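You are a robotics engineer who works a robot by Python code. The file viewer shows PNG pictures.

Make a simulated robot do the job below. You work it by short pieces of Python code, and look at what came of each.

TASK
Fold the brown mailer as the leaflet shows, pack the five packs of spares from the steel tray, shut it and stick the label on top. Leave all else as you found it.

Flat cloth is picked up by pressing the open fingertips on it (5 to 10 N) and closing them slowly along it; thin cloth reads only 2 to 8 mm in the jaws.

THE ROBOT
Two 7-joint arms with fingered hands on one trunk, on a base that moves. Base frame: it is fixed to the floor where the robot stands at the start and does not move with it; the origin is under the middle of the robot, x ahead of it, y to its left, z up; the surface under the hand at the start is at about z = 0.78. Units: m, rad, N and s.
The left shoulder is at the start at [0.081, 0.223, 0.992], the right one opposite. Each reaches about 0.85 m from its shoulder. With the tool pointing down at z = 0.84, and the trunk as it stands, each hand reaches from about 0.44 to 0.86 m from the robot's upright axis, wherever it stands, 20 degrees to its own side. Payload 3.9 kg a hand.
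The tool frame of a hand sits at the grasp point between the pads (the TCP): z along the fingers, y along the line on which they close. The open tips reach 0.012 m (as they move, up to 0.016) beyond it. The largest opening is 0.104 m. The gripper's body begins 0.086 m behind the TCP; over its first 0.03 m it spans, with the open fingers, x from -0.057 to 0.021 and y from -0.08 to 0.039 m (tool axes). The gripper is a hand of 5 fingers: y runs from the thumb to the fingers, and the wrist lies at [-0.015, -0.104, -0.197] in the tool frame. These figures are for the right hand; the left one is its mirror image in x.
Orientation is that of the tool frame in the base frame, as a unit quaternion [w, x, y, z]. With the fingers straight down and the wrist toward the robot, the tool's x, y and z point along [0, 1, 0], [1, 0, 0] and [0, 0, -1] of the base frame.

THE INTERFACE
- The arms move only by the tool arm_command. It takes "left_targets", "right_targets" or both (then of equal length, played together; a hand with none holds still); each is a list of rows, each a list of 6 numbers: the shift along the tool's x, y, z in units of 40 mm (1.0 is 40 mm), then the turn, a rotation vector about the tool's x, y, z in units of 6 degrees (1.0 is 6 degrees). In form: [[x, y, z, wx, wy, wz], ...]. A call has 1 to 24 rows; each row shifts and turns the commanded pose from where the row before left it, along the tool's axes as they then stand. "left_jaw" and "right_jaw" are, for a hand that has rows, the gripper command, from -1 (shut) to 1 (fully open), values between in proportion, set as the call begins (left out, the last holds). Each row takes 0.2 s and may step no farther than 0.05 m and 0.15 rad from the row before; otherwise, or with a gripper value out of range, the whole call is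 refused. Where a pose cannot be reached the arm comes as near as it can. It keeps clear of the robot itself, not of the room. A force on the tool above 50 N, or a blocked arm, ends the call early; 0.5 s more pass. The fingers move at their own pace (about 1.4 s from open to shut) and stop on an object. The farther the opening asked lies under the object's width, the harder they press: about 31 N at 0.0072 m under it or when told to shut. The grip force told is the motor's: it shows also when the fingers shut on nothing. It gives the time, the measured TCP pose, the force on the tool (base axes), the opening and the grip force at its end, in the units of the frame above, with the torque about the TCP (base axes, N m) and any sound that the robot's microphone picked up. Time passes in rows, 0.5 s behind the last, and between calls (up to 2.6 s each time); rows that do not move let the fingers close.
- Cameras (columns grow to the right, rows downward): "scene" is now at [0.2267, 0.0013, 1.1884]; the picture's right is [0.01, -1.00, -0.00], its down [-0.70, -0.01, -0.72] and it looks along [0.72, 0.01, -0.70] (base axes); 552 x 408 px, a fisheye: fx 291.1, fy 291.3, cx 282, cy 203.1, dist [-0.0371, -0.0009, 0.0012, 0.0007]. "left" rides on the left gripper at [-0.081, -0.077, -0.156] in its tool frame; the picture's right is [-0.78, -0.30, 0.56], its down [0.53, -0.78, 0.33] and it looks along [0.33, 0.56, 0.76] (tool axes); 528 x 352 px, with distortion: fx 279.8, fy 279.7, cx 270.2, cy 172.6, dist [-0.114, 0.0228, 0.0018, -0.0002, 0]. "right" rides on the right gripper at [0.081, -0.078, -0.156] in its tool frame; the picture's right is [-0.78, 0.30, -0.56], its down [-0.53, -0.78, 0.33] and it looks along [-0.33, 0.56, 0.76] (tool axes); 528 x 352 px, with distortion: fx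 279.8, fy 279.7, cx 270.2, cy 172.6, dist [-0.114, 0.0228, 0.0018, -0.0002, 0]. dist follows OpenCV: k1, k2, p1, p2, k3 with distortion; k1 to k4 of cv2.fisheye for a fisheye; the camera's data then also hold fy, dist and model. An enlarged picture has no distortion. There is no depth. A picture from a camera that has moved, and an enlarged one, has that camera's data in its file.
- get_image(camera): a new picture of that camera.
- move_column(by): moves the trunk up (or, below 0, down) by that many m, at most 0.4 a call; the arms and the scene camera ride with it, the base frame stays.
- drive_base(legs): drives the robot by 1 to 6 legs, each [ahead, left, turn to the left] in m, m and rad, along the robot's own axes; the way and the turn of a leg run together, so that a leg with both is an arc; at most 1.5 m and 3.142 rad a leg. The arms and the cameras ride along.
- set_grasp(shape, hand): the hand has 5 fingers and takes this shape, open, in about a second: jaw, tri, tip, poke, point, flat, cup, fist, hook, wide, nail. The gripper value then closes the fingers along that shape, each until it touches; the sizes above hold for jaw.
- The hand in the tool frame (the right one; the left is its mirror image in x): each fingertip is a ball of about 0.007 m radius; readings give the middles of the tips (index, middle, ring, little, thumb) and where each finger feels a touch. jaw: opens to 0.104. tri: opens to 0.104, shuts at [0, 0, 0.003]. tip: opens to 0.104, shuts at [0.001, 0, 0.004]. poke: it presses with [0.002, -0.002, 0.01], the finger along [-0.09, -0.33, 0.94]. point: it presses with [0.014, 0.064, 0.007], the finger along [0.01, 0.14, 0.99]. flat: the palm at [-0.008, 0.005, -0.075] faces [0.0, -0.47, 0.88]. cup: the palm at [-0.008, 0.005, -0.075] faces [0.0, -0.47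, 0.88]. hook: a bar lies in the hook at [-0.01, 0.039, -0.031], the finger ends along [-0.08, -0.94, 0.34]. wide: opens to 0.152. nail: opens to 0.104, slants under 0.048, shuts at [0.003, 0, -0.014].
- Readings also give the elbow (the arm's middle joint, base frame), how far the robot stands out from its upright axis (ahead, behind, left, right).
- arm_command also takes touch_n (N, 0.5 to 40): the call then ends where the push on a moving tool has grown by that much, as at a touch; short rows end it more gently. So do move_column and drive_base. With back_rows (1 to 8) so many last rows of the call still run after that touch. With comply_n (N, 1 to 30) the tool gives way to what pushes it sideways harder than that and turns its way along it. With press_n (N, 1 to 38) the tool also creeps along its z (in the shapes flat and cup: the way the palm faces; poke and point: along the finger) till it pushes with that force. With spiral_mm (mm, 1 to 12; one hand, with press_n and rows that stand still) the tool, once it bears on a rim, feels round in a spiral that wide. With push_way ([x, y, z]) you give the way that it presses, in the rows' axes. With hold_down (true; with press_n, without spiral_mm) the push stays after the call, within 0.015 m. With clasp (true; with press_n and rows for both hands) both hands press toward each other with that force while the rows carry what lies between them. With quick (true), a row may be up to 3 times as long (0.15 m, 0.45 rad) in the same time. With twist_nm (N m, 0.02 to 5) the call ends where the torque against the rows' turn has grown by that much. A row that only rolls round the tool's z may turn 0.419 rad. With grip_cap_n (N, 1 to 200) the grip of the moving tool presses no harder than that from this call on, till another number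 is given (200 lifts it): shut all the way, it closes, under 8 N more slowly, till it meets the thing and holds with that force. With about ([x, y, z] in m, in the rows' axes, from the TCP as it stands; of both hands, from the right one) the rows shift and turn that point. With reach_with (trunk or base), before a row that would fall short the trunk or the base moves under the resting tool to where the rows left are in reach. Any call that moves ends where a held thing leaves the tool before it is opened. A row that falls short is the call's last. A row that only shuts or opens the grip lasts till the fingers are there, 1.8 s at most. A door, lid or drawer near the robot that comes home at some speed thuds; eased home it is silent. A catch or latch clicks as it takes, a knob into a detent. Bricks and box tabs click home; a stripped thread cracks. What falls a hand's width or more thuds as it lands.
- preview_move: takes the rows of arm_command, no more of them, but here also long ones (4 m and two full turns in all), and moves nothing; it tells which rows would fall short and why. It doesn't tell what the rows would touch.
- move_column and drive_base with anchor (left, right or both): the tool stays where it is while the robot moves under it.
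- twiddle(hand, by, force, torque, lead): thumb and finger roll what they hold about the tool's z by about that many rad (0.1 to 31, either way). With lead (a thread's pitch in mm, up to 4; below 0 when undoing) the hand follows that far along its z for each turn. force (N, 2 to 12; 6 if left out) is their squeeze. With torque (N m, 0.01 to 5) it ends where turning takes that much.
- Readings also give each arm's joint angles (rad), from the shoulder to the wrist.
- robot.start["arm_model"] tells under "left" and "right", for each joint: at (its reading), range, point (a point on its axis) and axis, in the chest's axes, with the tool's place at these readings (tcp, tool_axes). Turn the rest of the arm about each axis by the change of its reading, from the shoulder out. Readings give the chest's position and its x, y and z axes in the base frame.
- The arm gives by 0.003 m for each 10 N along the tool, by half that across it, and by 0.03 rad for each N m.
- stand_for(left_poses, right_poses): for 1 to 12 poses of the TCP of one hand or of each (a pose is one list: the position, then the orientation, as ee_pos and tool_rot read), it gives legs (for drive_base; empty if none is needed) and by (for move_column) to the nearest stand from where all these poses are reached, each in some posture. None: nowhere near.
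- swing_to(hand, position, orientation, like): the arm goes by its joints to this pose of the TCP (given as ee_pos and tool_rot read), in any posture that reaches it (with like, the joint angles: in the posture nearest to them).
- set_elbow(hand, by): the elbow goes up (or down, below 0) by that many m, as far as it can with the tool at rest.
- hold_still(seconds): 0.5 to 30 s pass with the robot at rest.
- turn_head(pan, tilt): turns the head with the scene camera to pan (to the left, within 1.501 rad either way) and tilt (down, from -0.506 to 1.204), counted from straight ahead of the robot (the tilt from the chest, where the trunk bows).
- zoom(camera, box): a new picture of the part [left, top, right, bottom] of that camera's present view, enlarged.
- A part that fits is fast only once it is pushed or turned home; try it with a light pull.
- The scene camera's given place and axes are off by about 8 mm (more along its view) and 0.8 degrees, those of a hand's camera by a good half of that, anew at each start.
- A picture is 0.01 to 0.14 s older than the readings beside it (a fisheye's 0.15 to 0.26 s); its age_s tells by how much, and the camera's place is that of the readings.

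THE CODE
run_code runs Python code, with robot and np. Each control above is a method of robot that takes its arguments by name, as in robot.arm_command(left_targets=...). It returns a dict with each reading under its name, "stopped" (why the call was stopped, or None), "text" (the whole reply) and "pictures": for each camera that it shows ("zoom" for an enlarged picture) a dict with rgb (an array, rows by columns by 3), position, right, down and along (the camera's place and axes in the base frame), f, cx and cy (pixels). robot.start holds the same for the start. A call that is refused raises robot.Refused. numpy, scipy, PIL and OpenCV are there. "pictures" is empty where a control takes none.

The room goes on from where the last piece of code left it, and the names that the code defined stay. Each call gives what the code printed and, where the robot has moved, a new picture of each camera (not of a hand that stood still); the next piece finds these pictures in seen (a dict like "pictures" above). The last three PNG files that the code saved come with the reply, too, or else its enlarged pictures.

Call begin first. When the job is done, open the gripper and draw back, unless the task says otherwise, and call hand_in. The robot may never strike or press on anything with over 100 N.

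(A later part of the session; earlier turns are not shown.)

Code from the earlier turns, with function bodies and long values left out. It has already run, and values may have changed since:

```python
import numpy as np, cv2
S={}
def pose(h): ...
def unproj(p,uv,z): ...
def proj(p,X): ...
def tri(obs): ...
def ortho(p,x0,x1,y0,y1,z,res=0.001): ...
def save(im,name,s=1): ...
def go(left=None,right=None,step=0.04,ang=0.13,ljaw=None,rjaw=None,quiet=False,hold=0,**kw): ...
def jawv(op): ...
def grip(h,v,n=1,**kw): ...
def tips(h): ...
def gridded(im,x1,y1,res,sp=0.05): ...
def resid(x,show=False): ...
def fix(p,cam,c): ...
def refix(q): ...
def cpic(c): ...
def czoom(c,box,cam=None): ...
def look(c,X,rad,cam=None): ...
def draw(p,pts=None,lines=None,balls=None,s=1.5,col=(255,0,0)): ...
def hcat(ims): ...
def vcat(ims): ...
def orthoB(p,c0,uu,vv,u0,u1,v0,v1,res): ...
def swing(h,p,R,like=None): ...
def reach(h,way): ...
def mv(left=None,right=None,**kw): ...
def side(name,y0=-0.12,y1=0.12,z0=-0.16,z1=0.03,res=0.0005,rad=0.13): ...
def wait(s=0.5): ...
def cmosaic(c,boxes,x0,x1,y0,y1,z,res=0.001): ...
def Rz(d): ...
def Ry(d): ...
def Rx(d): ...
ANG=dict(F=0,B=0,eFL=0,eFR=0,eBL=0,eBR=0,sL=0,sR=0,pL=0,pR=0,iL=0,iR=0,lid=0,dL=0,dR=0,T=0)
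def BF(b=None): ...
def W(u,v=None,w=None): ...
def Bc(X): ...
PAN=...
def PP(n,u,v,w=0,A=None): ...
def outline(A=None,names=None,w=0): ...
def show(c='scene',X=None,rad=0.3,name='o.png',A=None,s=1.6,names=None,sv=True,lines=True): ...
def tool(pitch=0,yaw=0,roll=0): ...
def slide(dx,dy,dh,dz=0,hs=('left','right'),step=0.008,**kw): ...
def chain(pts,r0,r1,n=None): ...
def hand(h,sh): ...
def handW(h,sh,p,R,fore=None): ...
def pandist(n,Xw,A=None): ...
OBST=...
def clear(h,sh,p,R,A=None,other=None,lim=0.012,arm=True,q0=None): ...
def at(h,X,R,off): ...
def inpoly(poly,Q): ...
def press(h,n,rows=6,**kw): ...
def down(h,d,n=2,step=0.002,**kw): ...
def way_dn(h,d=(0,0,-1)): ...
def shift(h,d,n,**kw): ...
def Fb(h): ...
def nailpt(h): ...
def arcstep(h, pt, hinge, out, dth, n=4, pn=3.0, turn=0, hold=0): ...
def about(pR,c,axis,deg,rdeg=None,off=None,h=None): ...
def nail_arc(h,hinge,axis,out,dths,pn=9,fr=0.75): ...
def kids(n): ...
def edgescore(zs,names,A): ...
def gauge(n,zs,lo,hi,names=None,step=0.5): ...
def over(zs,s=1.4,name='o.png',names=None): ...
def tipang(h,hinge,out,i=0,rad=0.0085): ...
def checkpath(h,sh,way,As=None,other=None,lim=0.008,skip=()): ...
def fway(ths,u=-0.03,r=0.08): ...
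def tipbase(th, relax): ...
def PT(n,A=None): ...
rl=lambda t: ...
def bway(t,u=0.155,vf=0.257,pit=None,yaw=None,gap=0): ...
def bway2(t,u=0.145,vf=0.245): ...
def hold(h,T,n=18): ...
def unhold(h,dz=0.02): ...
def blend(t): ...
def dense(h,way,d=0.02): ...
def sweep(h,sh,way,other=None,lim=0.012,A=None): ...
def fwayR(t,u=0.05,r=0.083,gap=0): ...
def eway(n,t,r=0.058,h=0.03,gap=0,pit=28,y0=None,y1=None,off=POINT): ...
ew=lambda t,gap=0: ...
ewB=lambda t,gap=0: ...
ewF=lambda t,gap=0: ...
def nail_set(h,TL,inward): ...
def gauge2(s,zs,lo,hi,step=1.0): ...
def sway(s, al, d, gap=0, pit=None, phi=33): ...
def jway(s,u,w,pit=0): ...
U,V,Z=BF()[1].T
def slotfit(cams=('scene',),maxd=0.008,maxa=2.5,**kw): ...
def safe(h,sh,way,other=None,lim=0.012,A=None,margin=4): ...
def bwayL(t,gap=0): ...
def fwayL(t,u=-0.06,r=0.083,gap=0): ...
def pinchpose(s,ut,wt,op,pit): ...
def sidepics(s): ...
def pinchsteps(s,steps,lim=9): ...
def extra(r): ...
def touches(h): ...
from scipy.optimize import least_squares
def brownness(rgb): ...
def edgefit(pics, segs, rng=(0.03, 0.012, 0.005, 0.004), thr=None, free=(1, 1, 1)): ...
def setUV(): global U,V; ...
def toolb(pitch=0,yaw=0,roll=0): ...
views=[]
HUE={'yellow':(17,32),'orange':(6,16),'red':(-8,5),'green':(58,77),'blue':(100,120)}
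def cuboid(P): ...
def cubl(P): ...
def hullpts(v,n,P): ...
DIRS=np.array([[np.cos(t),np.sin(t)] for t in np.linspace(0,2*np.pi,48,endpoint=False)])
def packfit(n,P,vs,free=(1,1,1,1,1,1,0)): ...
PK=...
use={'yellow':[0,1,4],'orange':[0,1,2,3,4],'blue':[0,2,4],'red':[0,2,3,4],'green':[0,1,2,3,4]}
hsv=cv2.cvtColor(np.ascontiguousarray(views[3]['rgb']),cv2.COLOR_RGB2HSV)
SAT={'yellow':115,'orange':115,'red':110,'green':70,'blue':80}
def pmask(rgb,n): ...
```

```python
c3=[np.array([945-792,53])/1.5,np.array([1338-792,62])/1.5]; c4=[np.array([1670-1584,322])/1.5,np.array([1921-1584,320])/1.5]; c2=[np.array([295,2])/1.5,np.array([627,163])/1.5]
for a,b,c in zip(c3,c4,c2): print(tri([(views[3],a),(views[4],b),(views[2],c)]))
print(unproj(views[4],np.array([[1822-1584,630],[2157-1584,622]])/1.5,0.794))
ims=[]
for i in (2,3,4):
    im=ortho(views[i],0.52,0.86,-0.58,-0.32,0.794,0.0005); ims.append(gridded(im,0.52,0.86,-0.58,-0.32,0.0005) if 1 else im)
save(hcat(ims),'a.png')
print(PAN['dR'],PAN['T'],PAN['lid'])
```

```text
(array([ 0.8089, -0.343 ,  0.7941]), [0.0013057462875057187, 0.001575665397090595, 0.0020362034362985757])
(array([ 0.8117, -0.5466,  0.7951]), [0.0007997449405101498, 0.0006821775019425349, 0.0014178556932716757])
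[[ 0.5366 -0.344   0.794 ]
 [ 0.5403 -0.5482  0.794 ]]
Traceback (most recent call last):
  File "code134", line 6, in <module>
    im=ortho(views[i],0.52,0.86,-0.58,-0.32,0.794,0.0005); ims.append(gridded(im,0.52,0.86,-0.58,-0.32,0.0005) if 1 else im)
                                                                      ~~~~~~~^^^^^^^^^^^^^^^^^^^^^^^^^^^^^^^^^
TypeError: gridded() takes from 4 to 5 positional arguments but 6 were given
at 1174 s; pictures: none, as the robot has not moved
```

View /workdir/runs/start0/a.png

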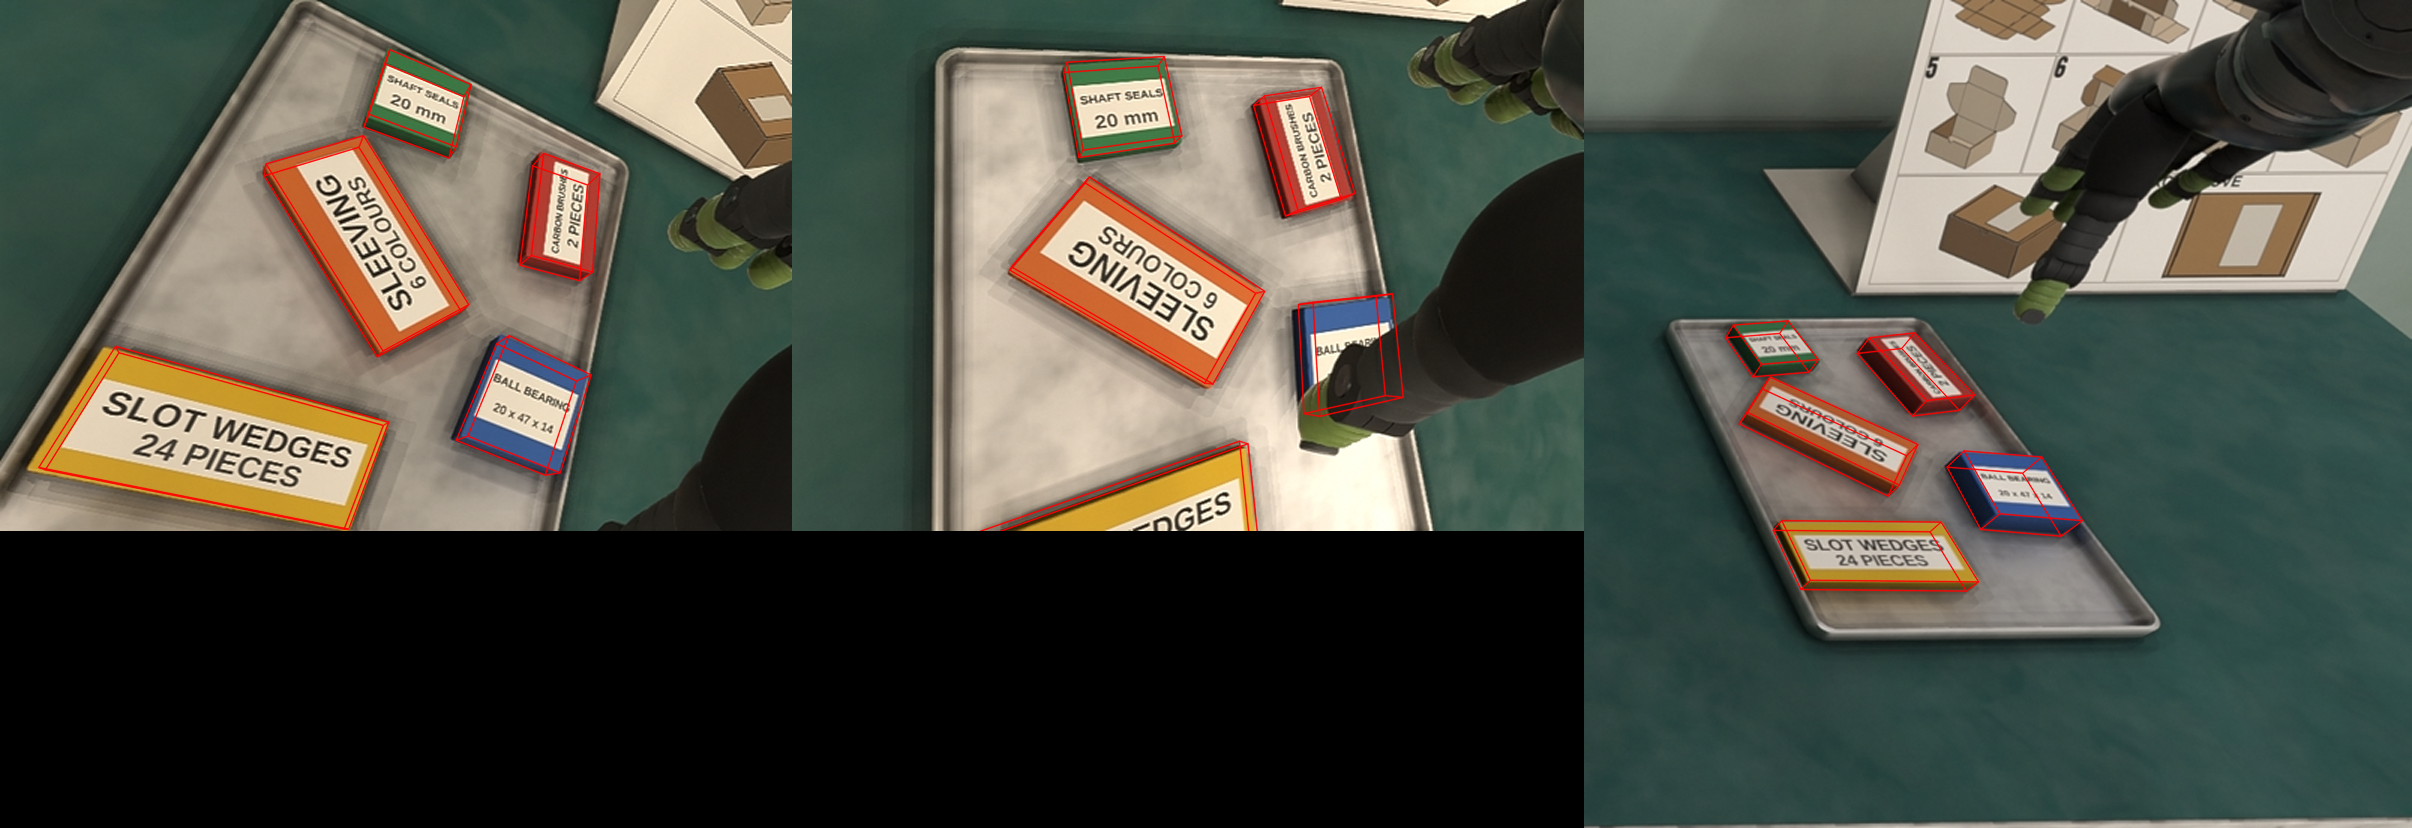

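```python
def grid2(im,x0,x1,y0,y1,res,st=0.02):
    im=np.ascontiguousarray(im).copy()
    for x in np.arange(np.ceil(x0/st)*st,x1,st):
        r=int((x1-x)/res); im[r,::3]=(255,0,255); cv2.putText(im,'%.2f'%x,(0,r),0,0.35,(255,255,0),1)
    for y in np.arange(np.ceil(y0/st)*st,y1,st):
        c=int((y1-y)/res)
        if c<im.shape[1]: im[::3,c]=(255,0,255); cv2.putText(im,'%.2f'%y,(c-15,10),0,0.3,(255,255,0),1)
    return im
save(hcat([grid2(ortho(views[i],0.521,0.859,-0.579,-0.321,0.795,0.0004),0.521,0.859,-0.579,-0.321,0.0004) for i in (2,3,4)]),'a.png')
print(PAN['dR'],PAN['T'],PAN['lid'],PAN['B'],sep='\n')
t=open('lib8.py').read(); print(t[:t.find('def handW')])
```

```text
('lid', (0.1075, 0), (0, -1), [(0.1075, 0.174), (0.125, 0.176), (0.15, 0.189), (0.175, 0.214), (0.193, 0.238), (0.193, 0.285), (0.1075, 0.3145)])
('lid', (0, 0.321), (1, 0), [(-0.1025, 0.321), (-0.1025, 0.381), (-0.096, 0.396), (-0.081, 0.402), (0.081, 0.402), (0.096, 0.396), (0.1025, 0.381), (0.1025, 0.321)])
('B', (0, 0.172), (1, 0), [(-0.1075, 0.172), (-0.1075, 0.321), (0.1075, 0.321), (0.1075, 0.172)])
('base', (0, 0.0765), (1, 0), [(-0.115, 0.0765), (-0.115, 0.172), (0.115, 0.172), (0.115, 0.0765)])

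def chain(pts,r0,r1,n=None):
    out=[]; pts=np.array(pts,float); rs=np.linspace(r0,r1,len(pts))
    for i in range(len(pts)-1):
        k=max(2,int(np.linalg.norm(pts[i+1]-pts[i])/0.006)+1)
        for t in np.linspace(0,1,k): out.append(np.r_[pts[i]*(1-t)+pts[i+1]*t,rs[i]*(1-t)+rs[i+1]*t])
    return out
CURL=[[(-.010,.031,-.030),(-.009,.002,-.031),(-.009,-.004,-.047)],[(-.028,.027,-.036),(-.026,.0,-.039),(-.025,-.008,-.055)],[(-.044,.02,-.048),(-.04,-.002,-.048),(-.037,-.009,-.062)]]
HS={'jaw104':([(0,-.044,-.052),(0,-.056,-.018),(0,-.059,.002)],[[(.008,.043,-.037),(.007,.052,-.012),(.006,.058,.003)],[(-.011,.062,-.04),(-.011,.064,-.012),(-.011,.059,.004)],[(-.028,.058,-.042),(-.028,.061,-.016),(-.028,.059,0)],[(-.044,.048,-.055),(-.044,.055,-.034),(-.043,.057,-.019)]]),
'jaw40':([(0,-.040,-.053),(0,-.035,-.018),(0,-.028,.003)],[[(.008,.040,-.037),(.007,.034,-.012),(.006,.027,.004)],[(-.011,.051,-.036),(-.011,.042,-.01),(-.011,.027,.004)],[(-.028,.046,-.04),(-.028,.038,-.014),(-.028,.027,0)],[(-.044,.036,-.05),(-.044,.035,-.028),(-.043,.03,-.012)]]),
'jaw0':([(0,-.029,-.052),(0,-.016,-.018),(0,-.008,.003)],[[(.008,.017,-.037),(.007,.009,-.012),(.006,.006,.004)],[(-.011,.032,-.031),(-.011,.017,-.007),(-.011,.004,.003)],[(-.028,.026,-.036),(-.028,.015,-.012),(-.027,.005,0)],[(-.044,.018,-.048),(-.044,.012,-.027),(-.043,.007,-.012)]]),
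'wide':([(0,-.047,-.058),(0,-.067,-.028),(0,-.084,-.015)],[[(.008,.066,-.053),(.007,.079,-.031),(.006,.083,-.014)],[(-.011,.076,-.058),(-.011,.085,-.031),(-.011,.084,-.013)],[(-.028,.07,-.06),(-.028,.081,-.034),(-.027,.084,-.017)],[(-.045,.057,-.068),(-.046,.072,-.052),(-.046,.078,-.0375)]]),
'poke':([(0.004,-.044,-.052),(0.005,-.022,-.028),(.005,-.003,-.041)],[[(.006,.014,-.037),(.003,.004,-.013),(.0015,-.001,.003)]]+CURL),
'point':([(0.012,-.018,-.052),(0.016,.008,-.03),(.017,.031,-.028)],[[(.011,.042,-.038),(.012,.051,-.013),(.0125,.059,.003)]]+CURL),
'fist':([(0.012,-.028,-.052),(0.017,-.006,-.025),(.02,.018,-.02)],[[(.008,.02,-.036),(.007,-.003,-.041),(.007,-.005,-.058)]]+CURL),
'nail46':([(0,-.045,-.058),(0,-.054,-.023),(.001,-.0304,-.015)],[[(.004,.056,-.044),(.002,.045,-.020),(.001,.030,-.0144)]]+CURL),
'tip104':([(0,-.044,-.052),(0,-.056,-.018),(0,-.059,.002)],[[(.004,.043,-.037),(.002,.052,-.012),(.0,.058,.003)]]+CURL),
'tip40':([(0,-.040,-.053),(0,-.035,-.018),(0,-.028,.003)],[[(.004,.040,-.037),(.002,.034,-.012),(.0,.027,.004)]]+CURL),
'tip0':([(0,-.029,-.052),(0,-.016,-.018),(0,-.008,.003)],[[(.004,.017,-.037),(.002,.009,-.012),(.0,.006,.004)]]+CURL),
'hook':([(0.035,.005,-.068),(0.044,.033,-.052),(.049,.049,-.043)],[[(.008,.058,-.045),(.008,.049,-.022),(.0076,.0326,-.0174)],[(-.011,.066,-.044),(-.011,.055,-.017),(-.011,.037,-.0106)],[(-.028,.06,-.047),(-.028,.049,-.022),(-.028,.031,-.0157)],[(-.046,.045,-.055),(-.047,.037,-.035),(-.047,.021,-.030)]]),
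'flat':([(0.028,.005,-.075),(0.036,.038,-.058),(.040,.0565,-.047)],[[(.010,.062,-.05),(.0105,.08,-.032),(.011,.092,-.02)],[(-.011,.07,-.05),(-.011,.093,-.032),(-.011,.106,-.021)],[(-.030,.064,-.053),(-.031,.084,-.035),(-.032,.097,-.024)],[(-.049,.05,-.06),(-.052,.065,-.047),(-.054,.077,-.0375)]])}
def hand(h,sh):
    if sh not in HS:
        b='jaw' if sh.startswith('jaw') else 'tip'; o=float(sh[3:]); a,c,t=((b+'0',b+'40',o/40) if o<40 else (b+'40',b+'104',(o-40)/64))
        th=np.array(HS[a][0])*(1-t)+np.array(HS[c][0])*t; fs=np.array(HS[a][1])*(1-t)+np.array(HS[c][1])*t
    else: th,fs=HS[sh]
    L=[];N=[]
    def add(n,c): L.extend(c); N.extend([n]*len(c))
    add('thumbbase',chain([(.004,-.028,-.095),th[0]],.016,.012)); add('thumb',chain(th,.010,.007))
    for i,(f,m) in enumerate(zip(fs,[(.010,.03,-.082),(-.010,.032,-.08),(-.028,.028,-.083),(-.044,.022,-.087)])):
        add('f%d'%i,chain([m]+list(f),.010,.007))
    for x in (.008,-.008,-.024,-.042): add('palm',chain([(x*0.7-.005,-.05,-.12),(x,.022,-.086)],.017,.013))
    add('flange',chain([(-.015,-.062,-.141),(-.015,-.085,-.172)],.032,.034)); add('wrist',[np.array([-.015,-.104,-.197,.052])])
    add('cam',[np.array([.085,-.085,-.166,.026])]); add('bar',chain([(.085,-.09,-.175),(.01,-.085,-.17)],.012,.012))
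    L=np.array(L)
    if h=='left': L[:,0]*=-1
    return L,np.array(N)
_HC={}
at 1174 s; pictures: a.png
```

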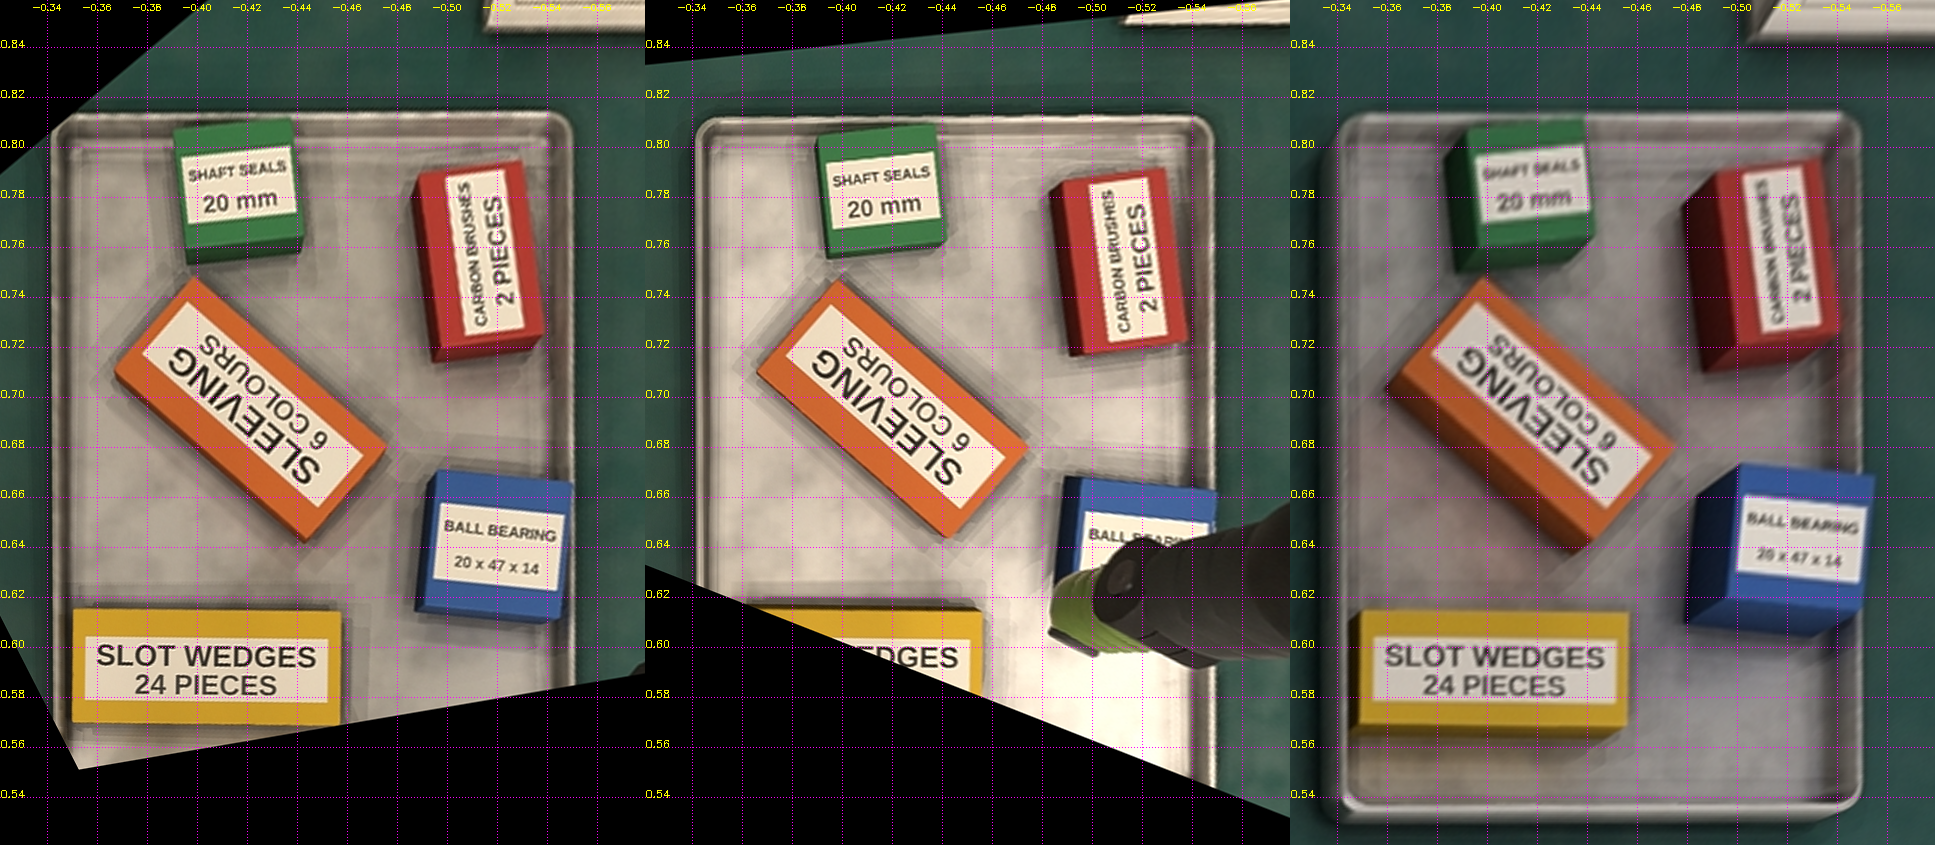

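View /workdir/runs/start0/a.png

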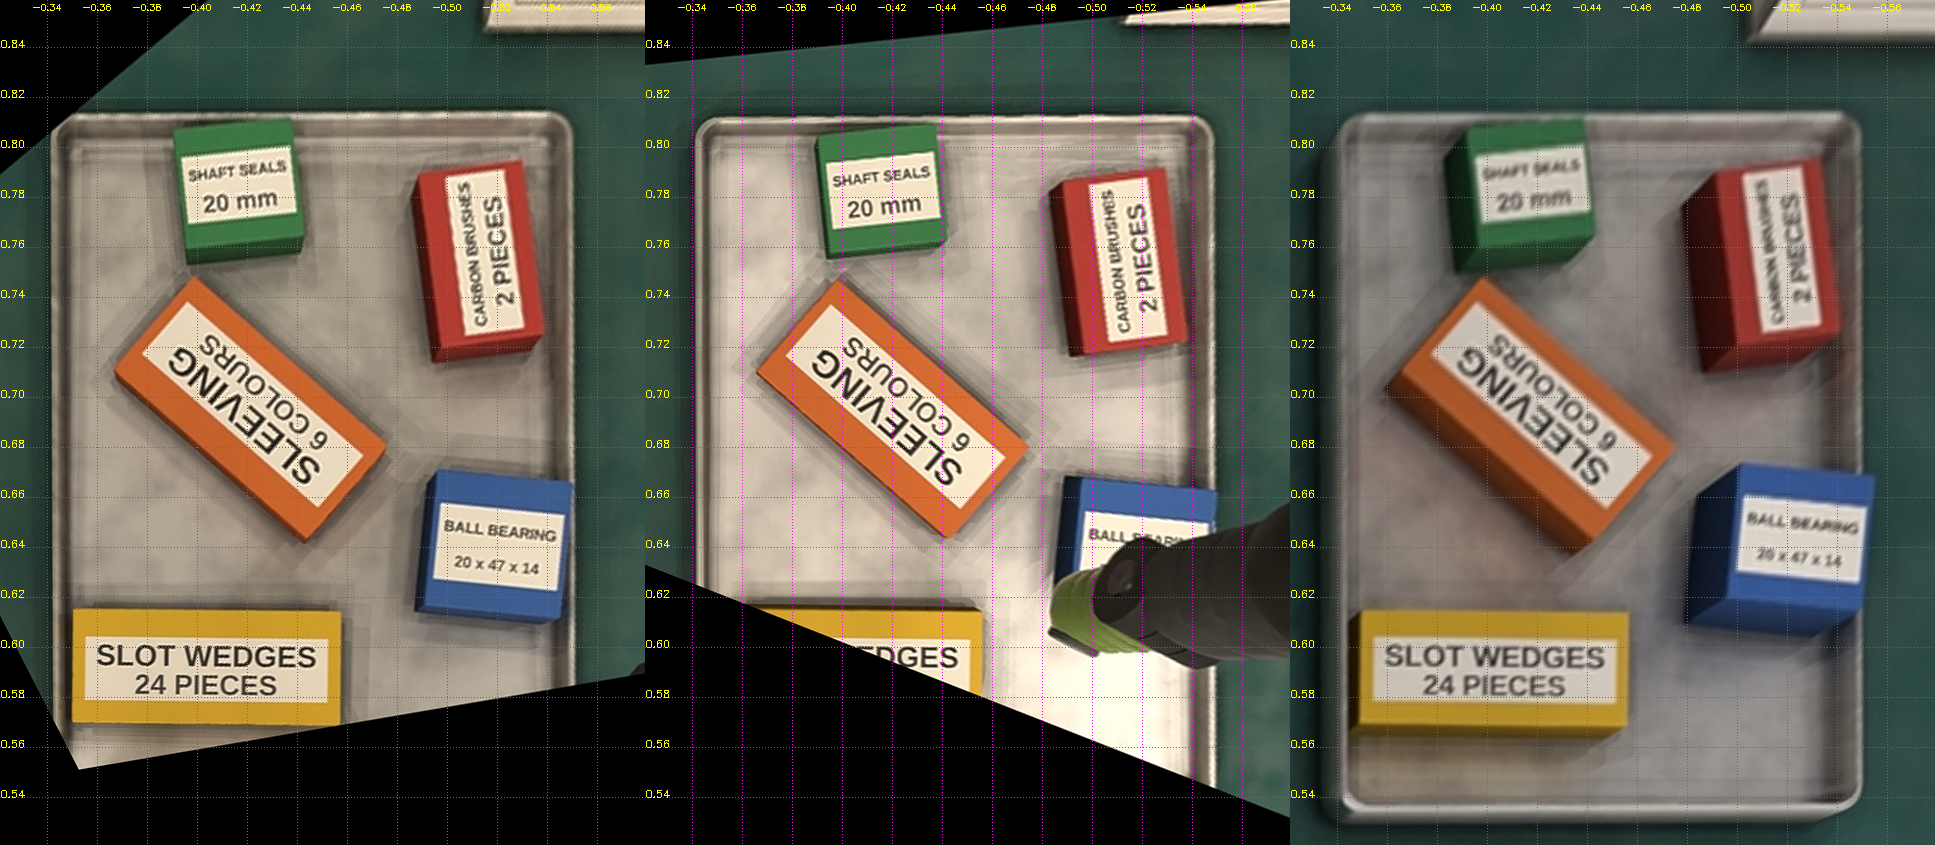

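```python
for n in PK: PK[n]=np.array(PK[n],float)
PK['yellow']=np.array([0.5927,-0.4035,89.2,0.105,0.046,0.011,0.7835])
PK['orange']=np.array([0.6960,-0.4207,48.6,0.102,0.049,0.011,0.7835])
PK['blue']=np.array([0.640,-0.519,83.4,0.052,0.052,0.018,0.7835])
PK['red']=np.array([0.7545,-0.512,7.5,0.068,0.040,0.016,0.7835])
PK['green']=np.array([0.7835,-0.4155,5.5,0.046,0.046,0.013,0.7835])
GR={'yellow':(-0.8,0.046,'jaw',0.006),'orange':(-41.4,0.049,'jaw',0.006),'blue':(-6.6,0.052,'jaw',0.009),'red':(7.5,0.068,'tip',0.0),'green':(95.5,0.046,'tip',0.0)}
def gpose(n,z):
    yaw,w,sh,off=GR[n]; R=toolb(0,yaw); return (np.array([PK[n][0],PK[n][1],z])+R[:,0]*off,R)
OB=dict(OBST); OBST.pop('tray')
for n in GR:
    T=gpose(n,0.795); o,q=clear('right',GR[n][2]+'%d'%(GR[n][1]*1000+14),*T,A=ANG,lim=0.03); print(n,{k:v for k,v in o.items() if not k.startswith('table')},np.round(q,2))
OBST.update(OB)
for u,v,w,yaw,sh in [(-0.044,0.005,0.011,0,'jaw58'),(0.043,0.005,0.011,0,'jaw64'),(-0.038,0.005,0.035,0,'tip80'),(-0.045,0.004,0.011,90,'jaw58'),(0.037,0.004,0.011,90,'jaw58'),(0.04,0.03,0.022,90,'tip58'),(0.04,0.0,0.022,0,'tip78')]:
    o,q=clear('right',sh,W(u,v,w),tool(0,yaw),A=ANG,lim=0.02); print(u,v,w,yaw,{k:v for k,v in o.items() if k[:4] not in('tabl','base')},np.round(q,2))
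```

```text
yellow {} [ 1.59  1.55 -1.51  2.1   1.1  -0.94  0.72]
orange {} [ 1.64  1.13 -1.52  1.73  0.87 -1.38  1.4 ]
blue {} [ 1.59  1.5  -1.5   1.69  1.31 -0.86  0.4 ]
red {} [ 1.6   1.12 -1.43  1.1   1.64 -0.9  -0.21]
green {'IK': 0.052, 'leaf:wrist': -10.4, 'leaf:flange': 10.9} [ 1.72  0.48 -1.24  0.06  1.83 -1.82 -2.01]
-0.044 0.005 0.011 0 {'B:f1': 10.7, 'B:f2': 15.7} [ 1.68  0.   -1.61  1.77  0.84 -1.62  1.67]
0.043 0.005 0.011 0 {'B:f1': 9.7, 'B:f2': 14.6, 'eBR:f3': 19.3, 'eBR:palm': 19.3, 'sR:f3': 19.7, 'sR:palm': 18.6, 'pR:f3': 14.6, 'pR:palm': 13.5, 'iR:f3': 13.2, 'iR:palm': 12.2} [ 1.67  0.28 -1.6   1.99  0.82 -1.59  1.62]
-0.038 0.005 0.035 0 {'B:f0': 19.1} [ 1.73  0.02 -1.58  1.8   0.89 -1.64  1.66]
-0.045 0.004 0.011 90 {'eFL:f1': 14.4, 'eFL:f0': 14.9, 'eBL:f1': 5.4, 'eBL:f2': 10.1, 'eBL:f3': 19.9, 'sL:f1': 8.4, 'sL:f2': 13.1, 'iL:f1': 1.9, 'iL:f2': 6.6, 'iL:f0': 15.2, 'iL:f3': 16.4} [ 1.64  0.21 -1.52  1.55  1.68 -0.98 -0.4 ]
0.037 0.004 0.011 90 {'iR:thumbbase': 19.9} [ 1.62  0.43 -1.5   1.68  1.74 -1.01 -0.51]
0.04 0.03 0.022 90 {'B:f2': 12.6, 'B:f3': -2.4, 'B:palm': 4.6, 'lid:flange': 10.8, 'lid:fore': 19.9, 'lid:f3': -1.0, 'lid:palm': -1.4, 'lid:wrist': 7.7, 'lid:f2': 14.9, 'T:wrist': 16.5, 'iR:thumbbase': 16.9, 'iR:thumb': 18.9, 'dR:wrist': -4.8, 'dR:flange': 10.9, 'dR:fore': 7.2, 'dR:palm': 11.0} [ 1.63  0.4  -1.47  1.57  1.79 -1.06 -0.58]
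0.04 0.0 0.022 0 {'pR:f3': 17.8, 'pR:palm': 19.0, 'iR:f3': 16.4, 'iR:palm': 18.3} [ 1.69  0.27 -1.59  2.01  0.85 -1.62  1.63]
at 1174 s; pictures: none, as the robot has not moved
```

```python
GR['green']=(-84.5,0.046,'tip',0.0)
OBST.pop('tray'); print(clear('right','tip58',*gpose('green',0.795),A=ANG,lim=0.03)); OBST.update(OB)
def weigh(h,s=3):
    r=wait(s); return np.array(r[h+'_contact_force'])
def pick1(n,extra_op=0.016,bias=0.0):
    yaw,w,sh,off=GR[n]; T=gpose(n,0.795); T=(T[0]+T[1][:,1]*bias,T[1])
    mv(right=(T[0]+Z*0.06,T[1]),rjaw=jawv(w+extra_op),quiet=True,hold=1)
    go(right=(T[0]+Z*0.02,T[1]),step=0.015,quiet=True,hold=1); go(right=(T[0]+Z*0.016,T[1]),quiet=True)
    print('op',S['right_opening'],'err',pose('right')[0]-T[0]-Z*0.016); f0=weigh('right',2); print('tare',f0)
    return T,f0
mv(left=(W(-0.27,-0.13,0.20),tool(5,-60)),quiet=True)
T,f0=pick1('yellow')
save(look('right',PK['yellow'][[0,1,6]]+Z*0.01,0.08)['rgb'],'a.png',1.5)
```

```text
({'table:thumb': 5.3, 'table:f0': 4.3}, array([ 1.6678,  0.6311, -1.4967,  0.999 ,  0.8694, -1.7074,  1.8047]))
op 0.0617 err [-0.0001 -0.0007 -0.0012]
tare [ 0.1  1.4 -0.1]
at 1181 s; pictures: scene, right, left, a.png
```

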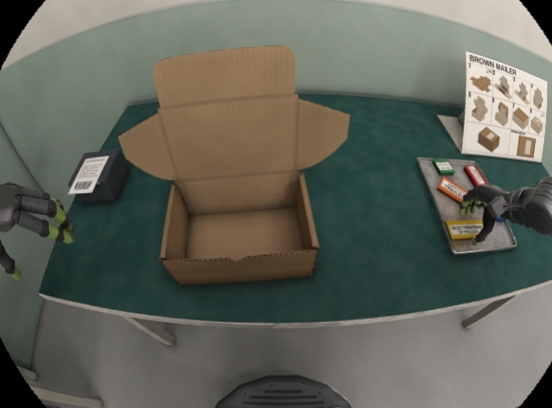

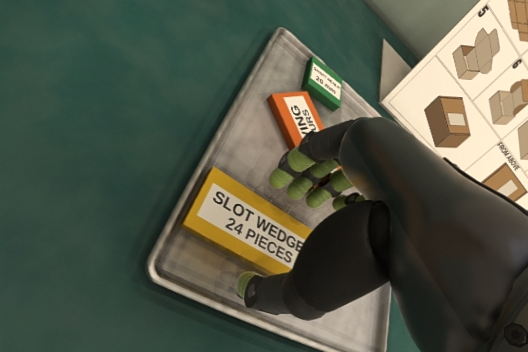

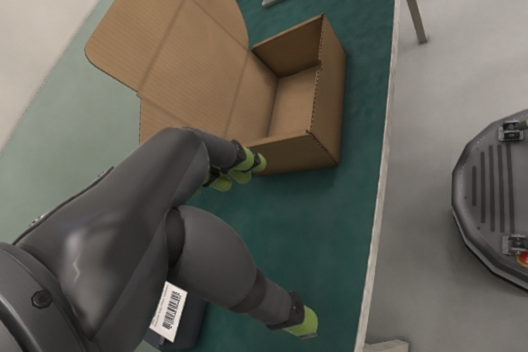

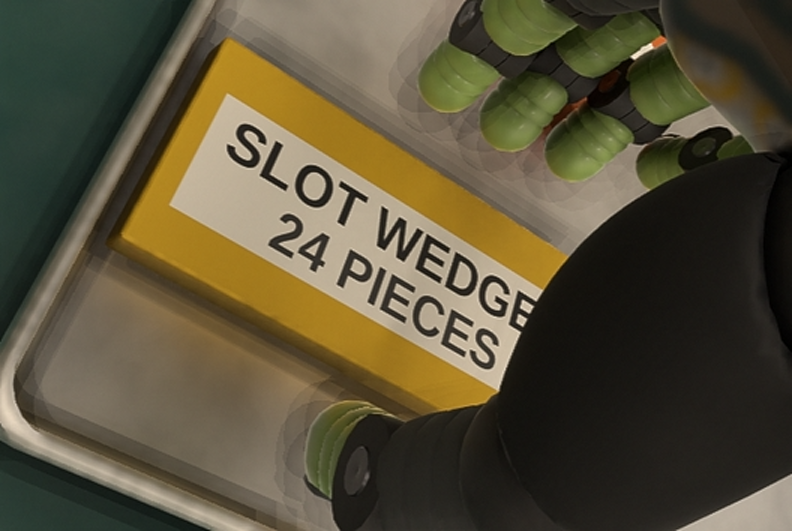

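```python
def pick2(n,T,zmin=0.7925,touch=True,cap=10):
    if touch:
        r=go(right=(np.r_[T[0][:2],zmin-0.002],T[1]),step=0.002,touch_n=2.5,quiet=True); z=pose('right')[0][2]
        print('stop z %.4f'%z,bool(r.get('stopped')),S['right_contact_force'],S.get('right_touch'))
        if z>0.799: raise RuntimeError('early touch')
        if r.get('stopped'): shift('right',Z*0.001,1)
    else:
        r=go(right=(np.r_[T[0][:2],zmin],T[1]),step=0.002,touch_n=2.5,quiet=True); z=pose('right')[0][2]; print('z',z,r.get('stopped'))
        if r.get('stopped'): raise RuntimeError('early touch')
    grip('right',-1,5,grip_cap_n=cap); print('ff',S['right_finger_force'],S.get('right_touch'),tips('right')[:,2])
    p,R=pose('right'); GZ[n]=p[2]
    shift('right',Z*0.025,5,hold=1)
    print('weight',weigh('right',3)-f0,'op',S['right_opening'])
GZ={}
pick2('yellow',T)
save(look('right',pose('right')[0],0.08)['rgb'],'a.png',1.5)
```

```text
stop z 0.7968 True [0.5, -0.6, 0.1] [[0.0062, 0.0034, 0.0026], [-0.0107, 0.0039, 0.0036], [-0.0284, 0.0044, -0.0013], [-0.0424, 0.0046, -0.0122], [0.0008, -0.0048, 0.0032]]
t=1183.8 | R p[ 0.5927 -0.3974  0.7969] F[-0.7 -0.1 -0.3] op0.0620
t=1185.6 | R p[ 0.5929 -0.3974  0.7973] F[0.1 0.  1. ] op0.0384
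ff 10.0 [[0.0062, 0.0219, 0.0039], [-0.0115, 0.0208, 0.0041], [-0.0273, 0.0211, 0.0033], None, [-0.0001, -0.0242, 0.0035]] [0.7939 0.7936 0.7975 0.8096 0.7936]
t=1187.1 | R p[ 0.592  -0.3961  0.8224] F[ 0.5 -0.2 -0.4] op0.0385
weight [ 0.2 -2.4 -0.5] op 0.0387
at 1190 s; pictures: scene, right, a.png
```

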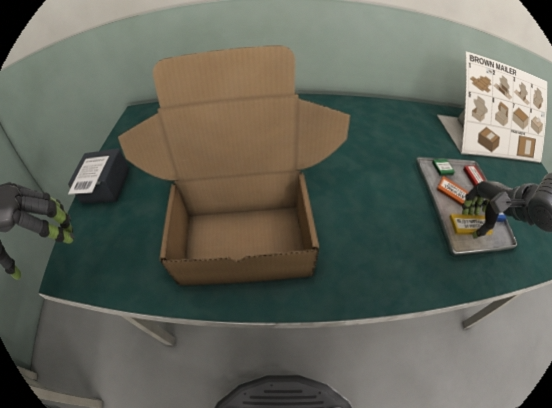

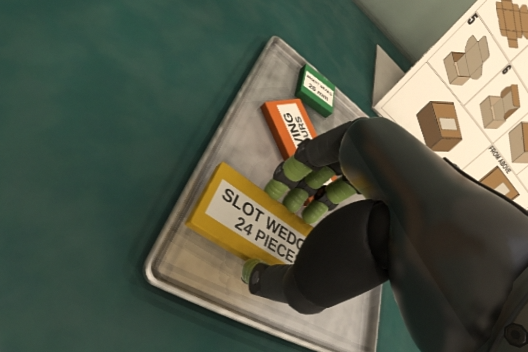

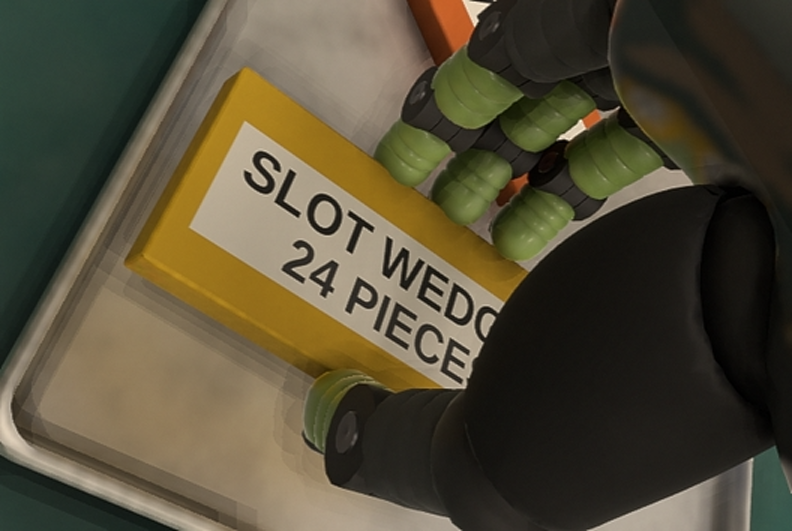

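```python
def carry(n,u,v,yaw=0):
    off=GR[n][3]; p,R=pose('right'); Rb=tool(0,yaw); Tt=(W(u,v,0.15)+Rb[:,0]*off,Rb)
    way=[(np.r_[p[:2],0.90],R),(W(0.27,-0.025,0.155),Rb),(Tt[0]-V*0.015,Rb),Tt]
    mv(right=way,step=0.03,ang=0.12,hold=1,quiet=True); print('op',S['right_opening'],Bc(pose('right')[0]))
    return Tt
Tt=carry('yellow',-0.036,0.004)
zs=[look('scene',W(0,0,0.08),0.17),look('right',pose('right')[0]-Z*0.03,0.1)]
over(zs,names=['F','B','iL','iR','base'])
```

```text
op 0.0401 [-0.0411  0.0045  0.1491]
at 1196 s; pictures: scene, right, o.png
```

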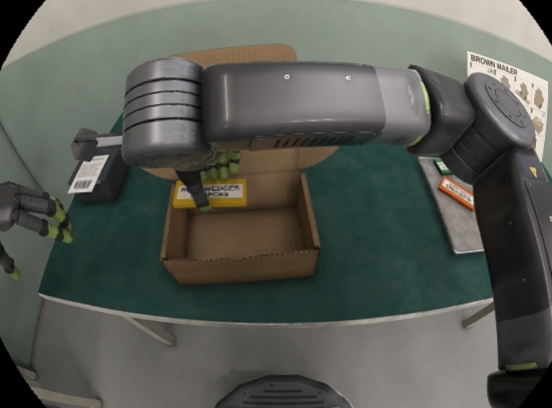

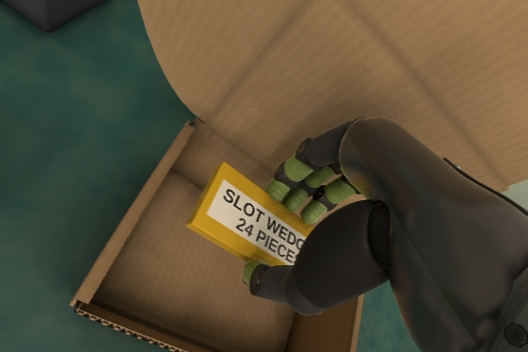

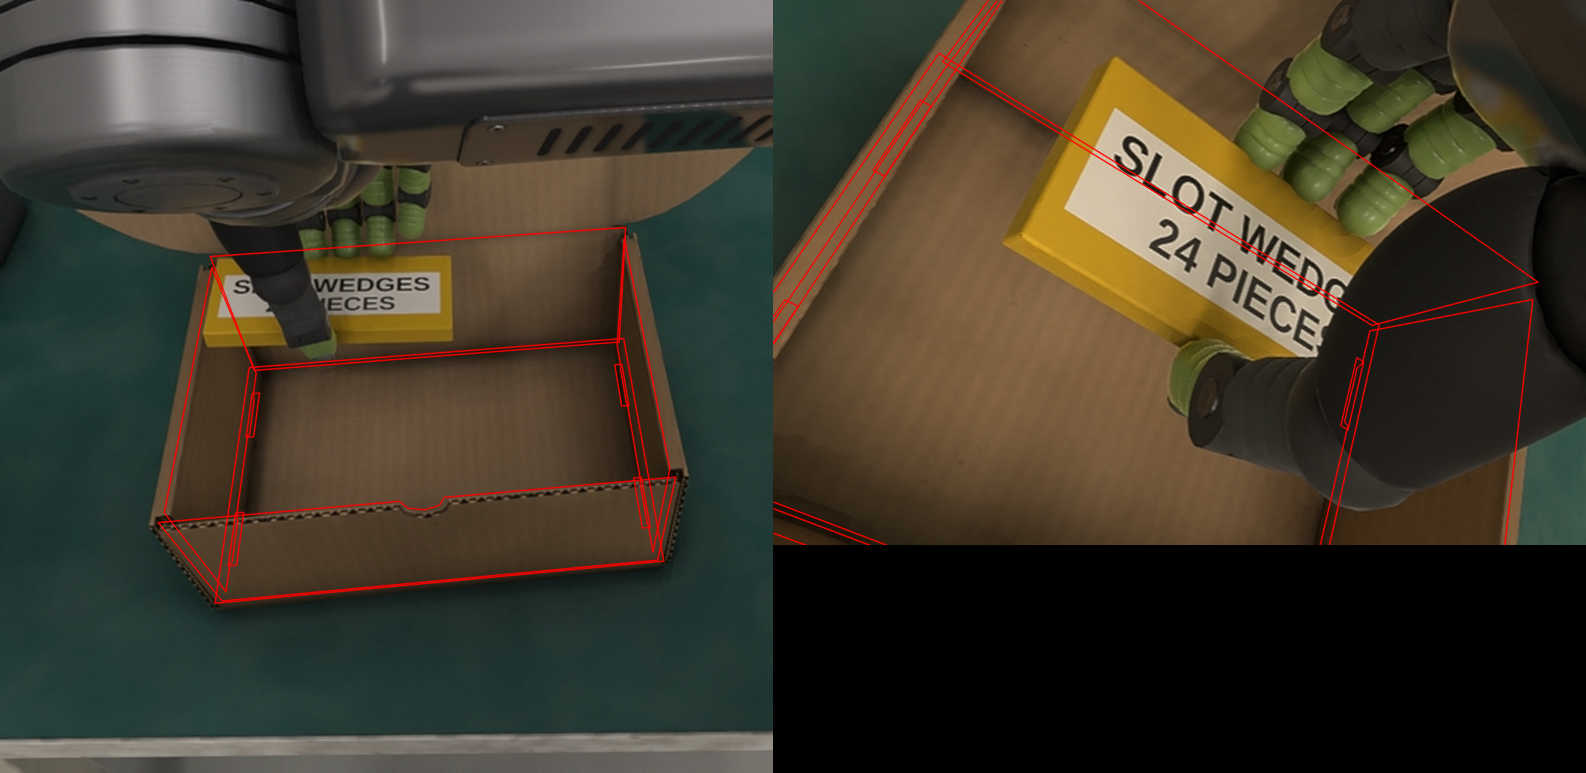

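```python
def place(n,Tt,base=0.0):
    w=GZ[n]-0.785+base; R=Tt[1]; P=np.r_[Tt[0][:2],0.783+w]
    mv(right=(P+Z*0.012,R),step=0.02,quiet=True,hold=1); F=Fb('right'); print(F)
    if np.linalg.norm(F)>3.5: raise RuntimeError('contact')
    r=go(right=(P-Z*0.006,R),step=0.002,touch_n=3,quiet=True); print('stop',bool(r.get('stopped')),'w',Bc(pose('right')[0]),'expected %.4f'%w,Fb('right'))
    if pose('right')[0][2]>P[2]+0.004: raise RuntimeError('early')
    grip('right',jawv(GR[n][1]+0.012),4)
    p,_=pose('right'); go(right=[(p+Z*0.02,R)],step=0.007,quiet=True); go(right=(Tt[0]-V*0.005,R),step=0.025,quiet=True)
place('yellow',Tt)
mv(right=[(W(0.27,-0.025,0.155),tool(0,-10))],quiet=True)
T,f0=pick1('blue')
save(hcat([look('right',PK['blue'][[0,1,6]]+Z*0.01,0.08)['rgb'],look('scene',W(0,0,0.03),0.15)['rgb']]),'a.png',1.4)
```

```text
[-0.2524  0.5256 -0.7   ]
stop True w [-0.0432  0.0037  0.0113] expected 0.0123 [0.4446 0.4608 1.4   ]
t=1201.8 | R p[0.5814 0.1179 0.7942] F[-0.5  1.5  1.5] op0.0584
op 0.0682 err [-0.      0.0003  0.0004]
tare [-1.8  0.8  0.1]
at 1213 s; pictures: scene, right, a.png
```

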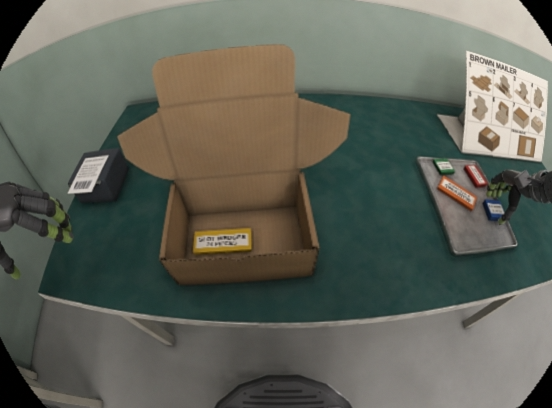

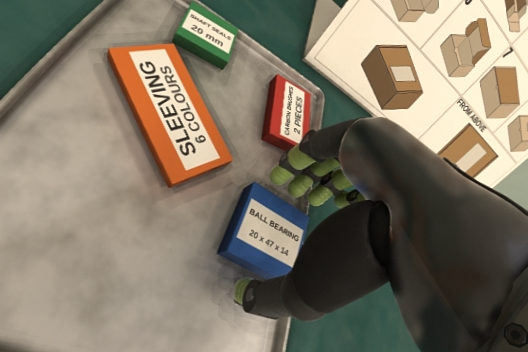

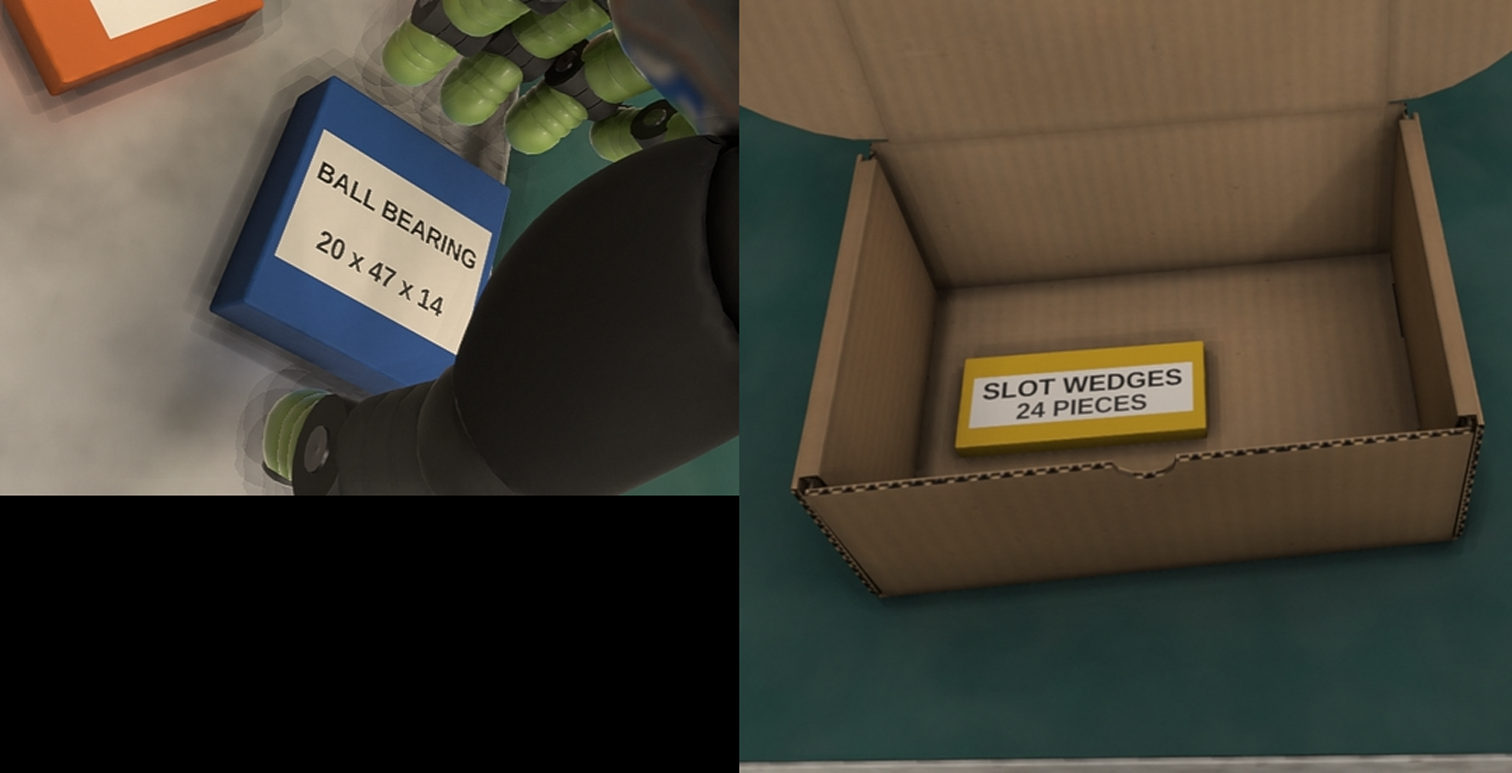

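```python
GR['blue']=(-6.6,0.052,'jaw',0.013); T=gpose('blue',0.795)
go(right=(T[0]+Z*0.016,T[1]),quiet=True)
pick2('blue',T,zmin=0.7985,touch=False)
assert S['right_opening']>0.04
Tt=carry('blue',0.054,0.004)
assert S['right_opening']>0.04
a=look('right',pose('right')[0]-Z*0.03,0.1)['rgb']
place('blue',Tt)
mv(right=[(W(0.27,-0.025,0.155),tool(0,-25))],quiet=True)
T,f0=pick1('orange')
save(hcat([a,look('right',PK['orange'][[0,1,6]]+Z*0.01,0.08)['rgb'],look('scene',W(0,0,0.03),0.15)['rgb']]),'a.png',1.2)
```

```text
z 0.7976 None
t=1218.0 | R p[ 0.6409 -0.5041  0.7976] F[-0.2  0.2  0.6] op0.0478
ff 10.1 [[0.007, 0.0257, 0.0041], [-0.0114, 0.0266, 0.0043], [-0.0274, 0.0261, 0.0001], None, [0.0008, -0.0278, 0.0027]] [0.7946 0.794  0.7978 0.8098 0.7939]
t=1219.4 | R p[ 0.641  -0.5044  0.8224] F[-0.4 -0.5 -1.2] op0.0478
weight [ 1.7 -1.4 -1.8] op 0.0478
op 0.0476 [0.0407 0.002  0.1486]
[-0.6785  0.264  -1.4   ]
stop True w [0.0409 0.0034 0.0138] expected 0.0126 [-0.1714  0.3172  0.6   ]
t=1234.0 | R p[0.589  0.0339 0.7966] F[-0.2  0.2  0.5] op0.0650
op 0.0663 err [-0.0013 -0.0015  0.0004]
tare [ 0.  -0.3  1. ]
at 1244 s; pictures: scene, right, a.png
```

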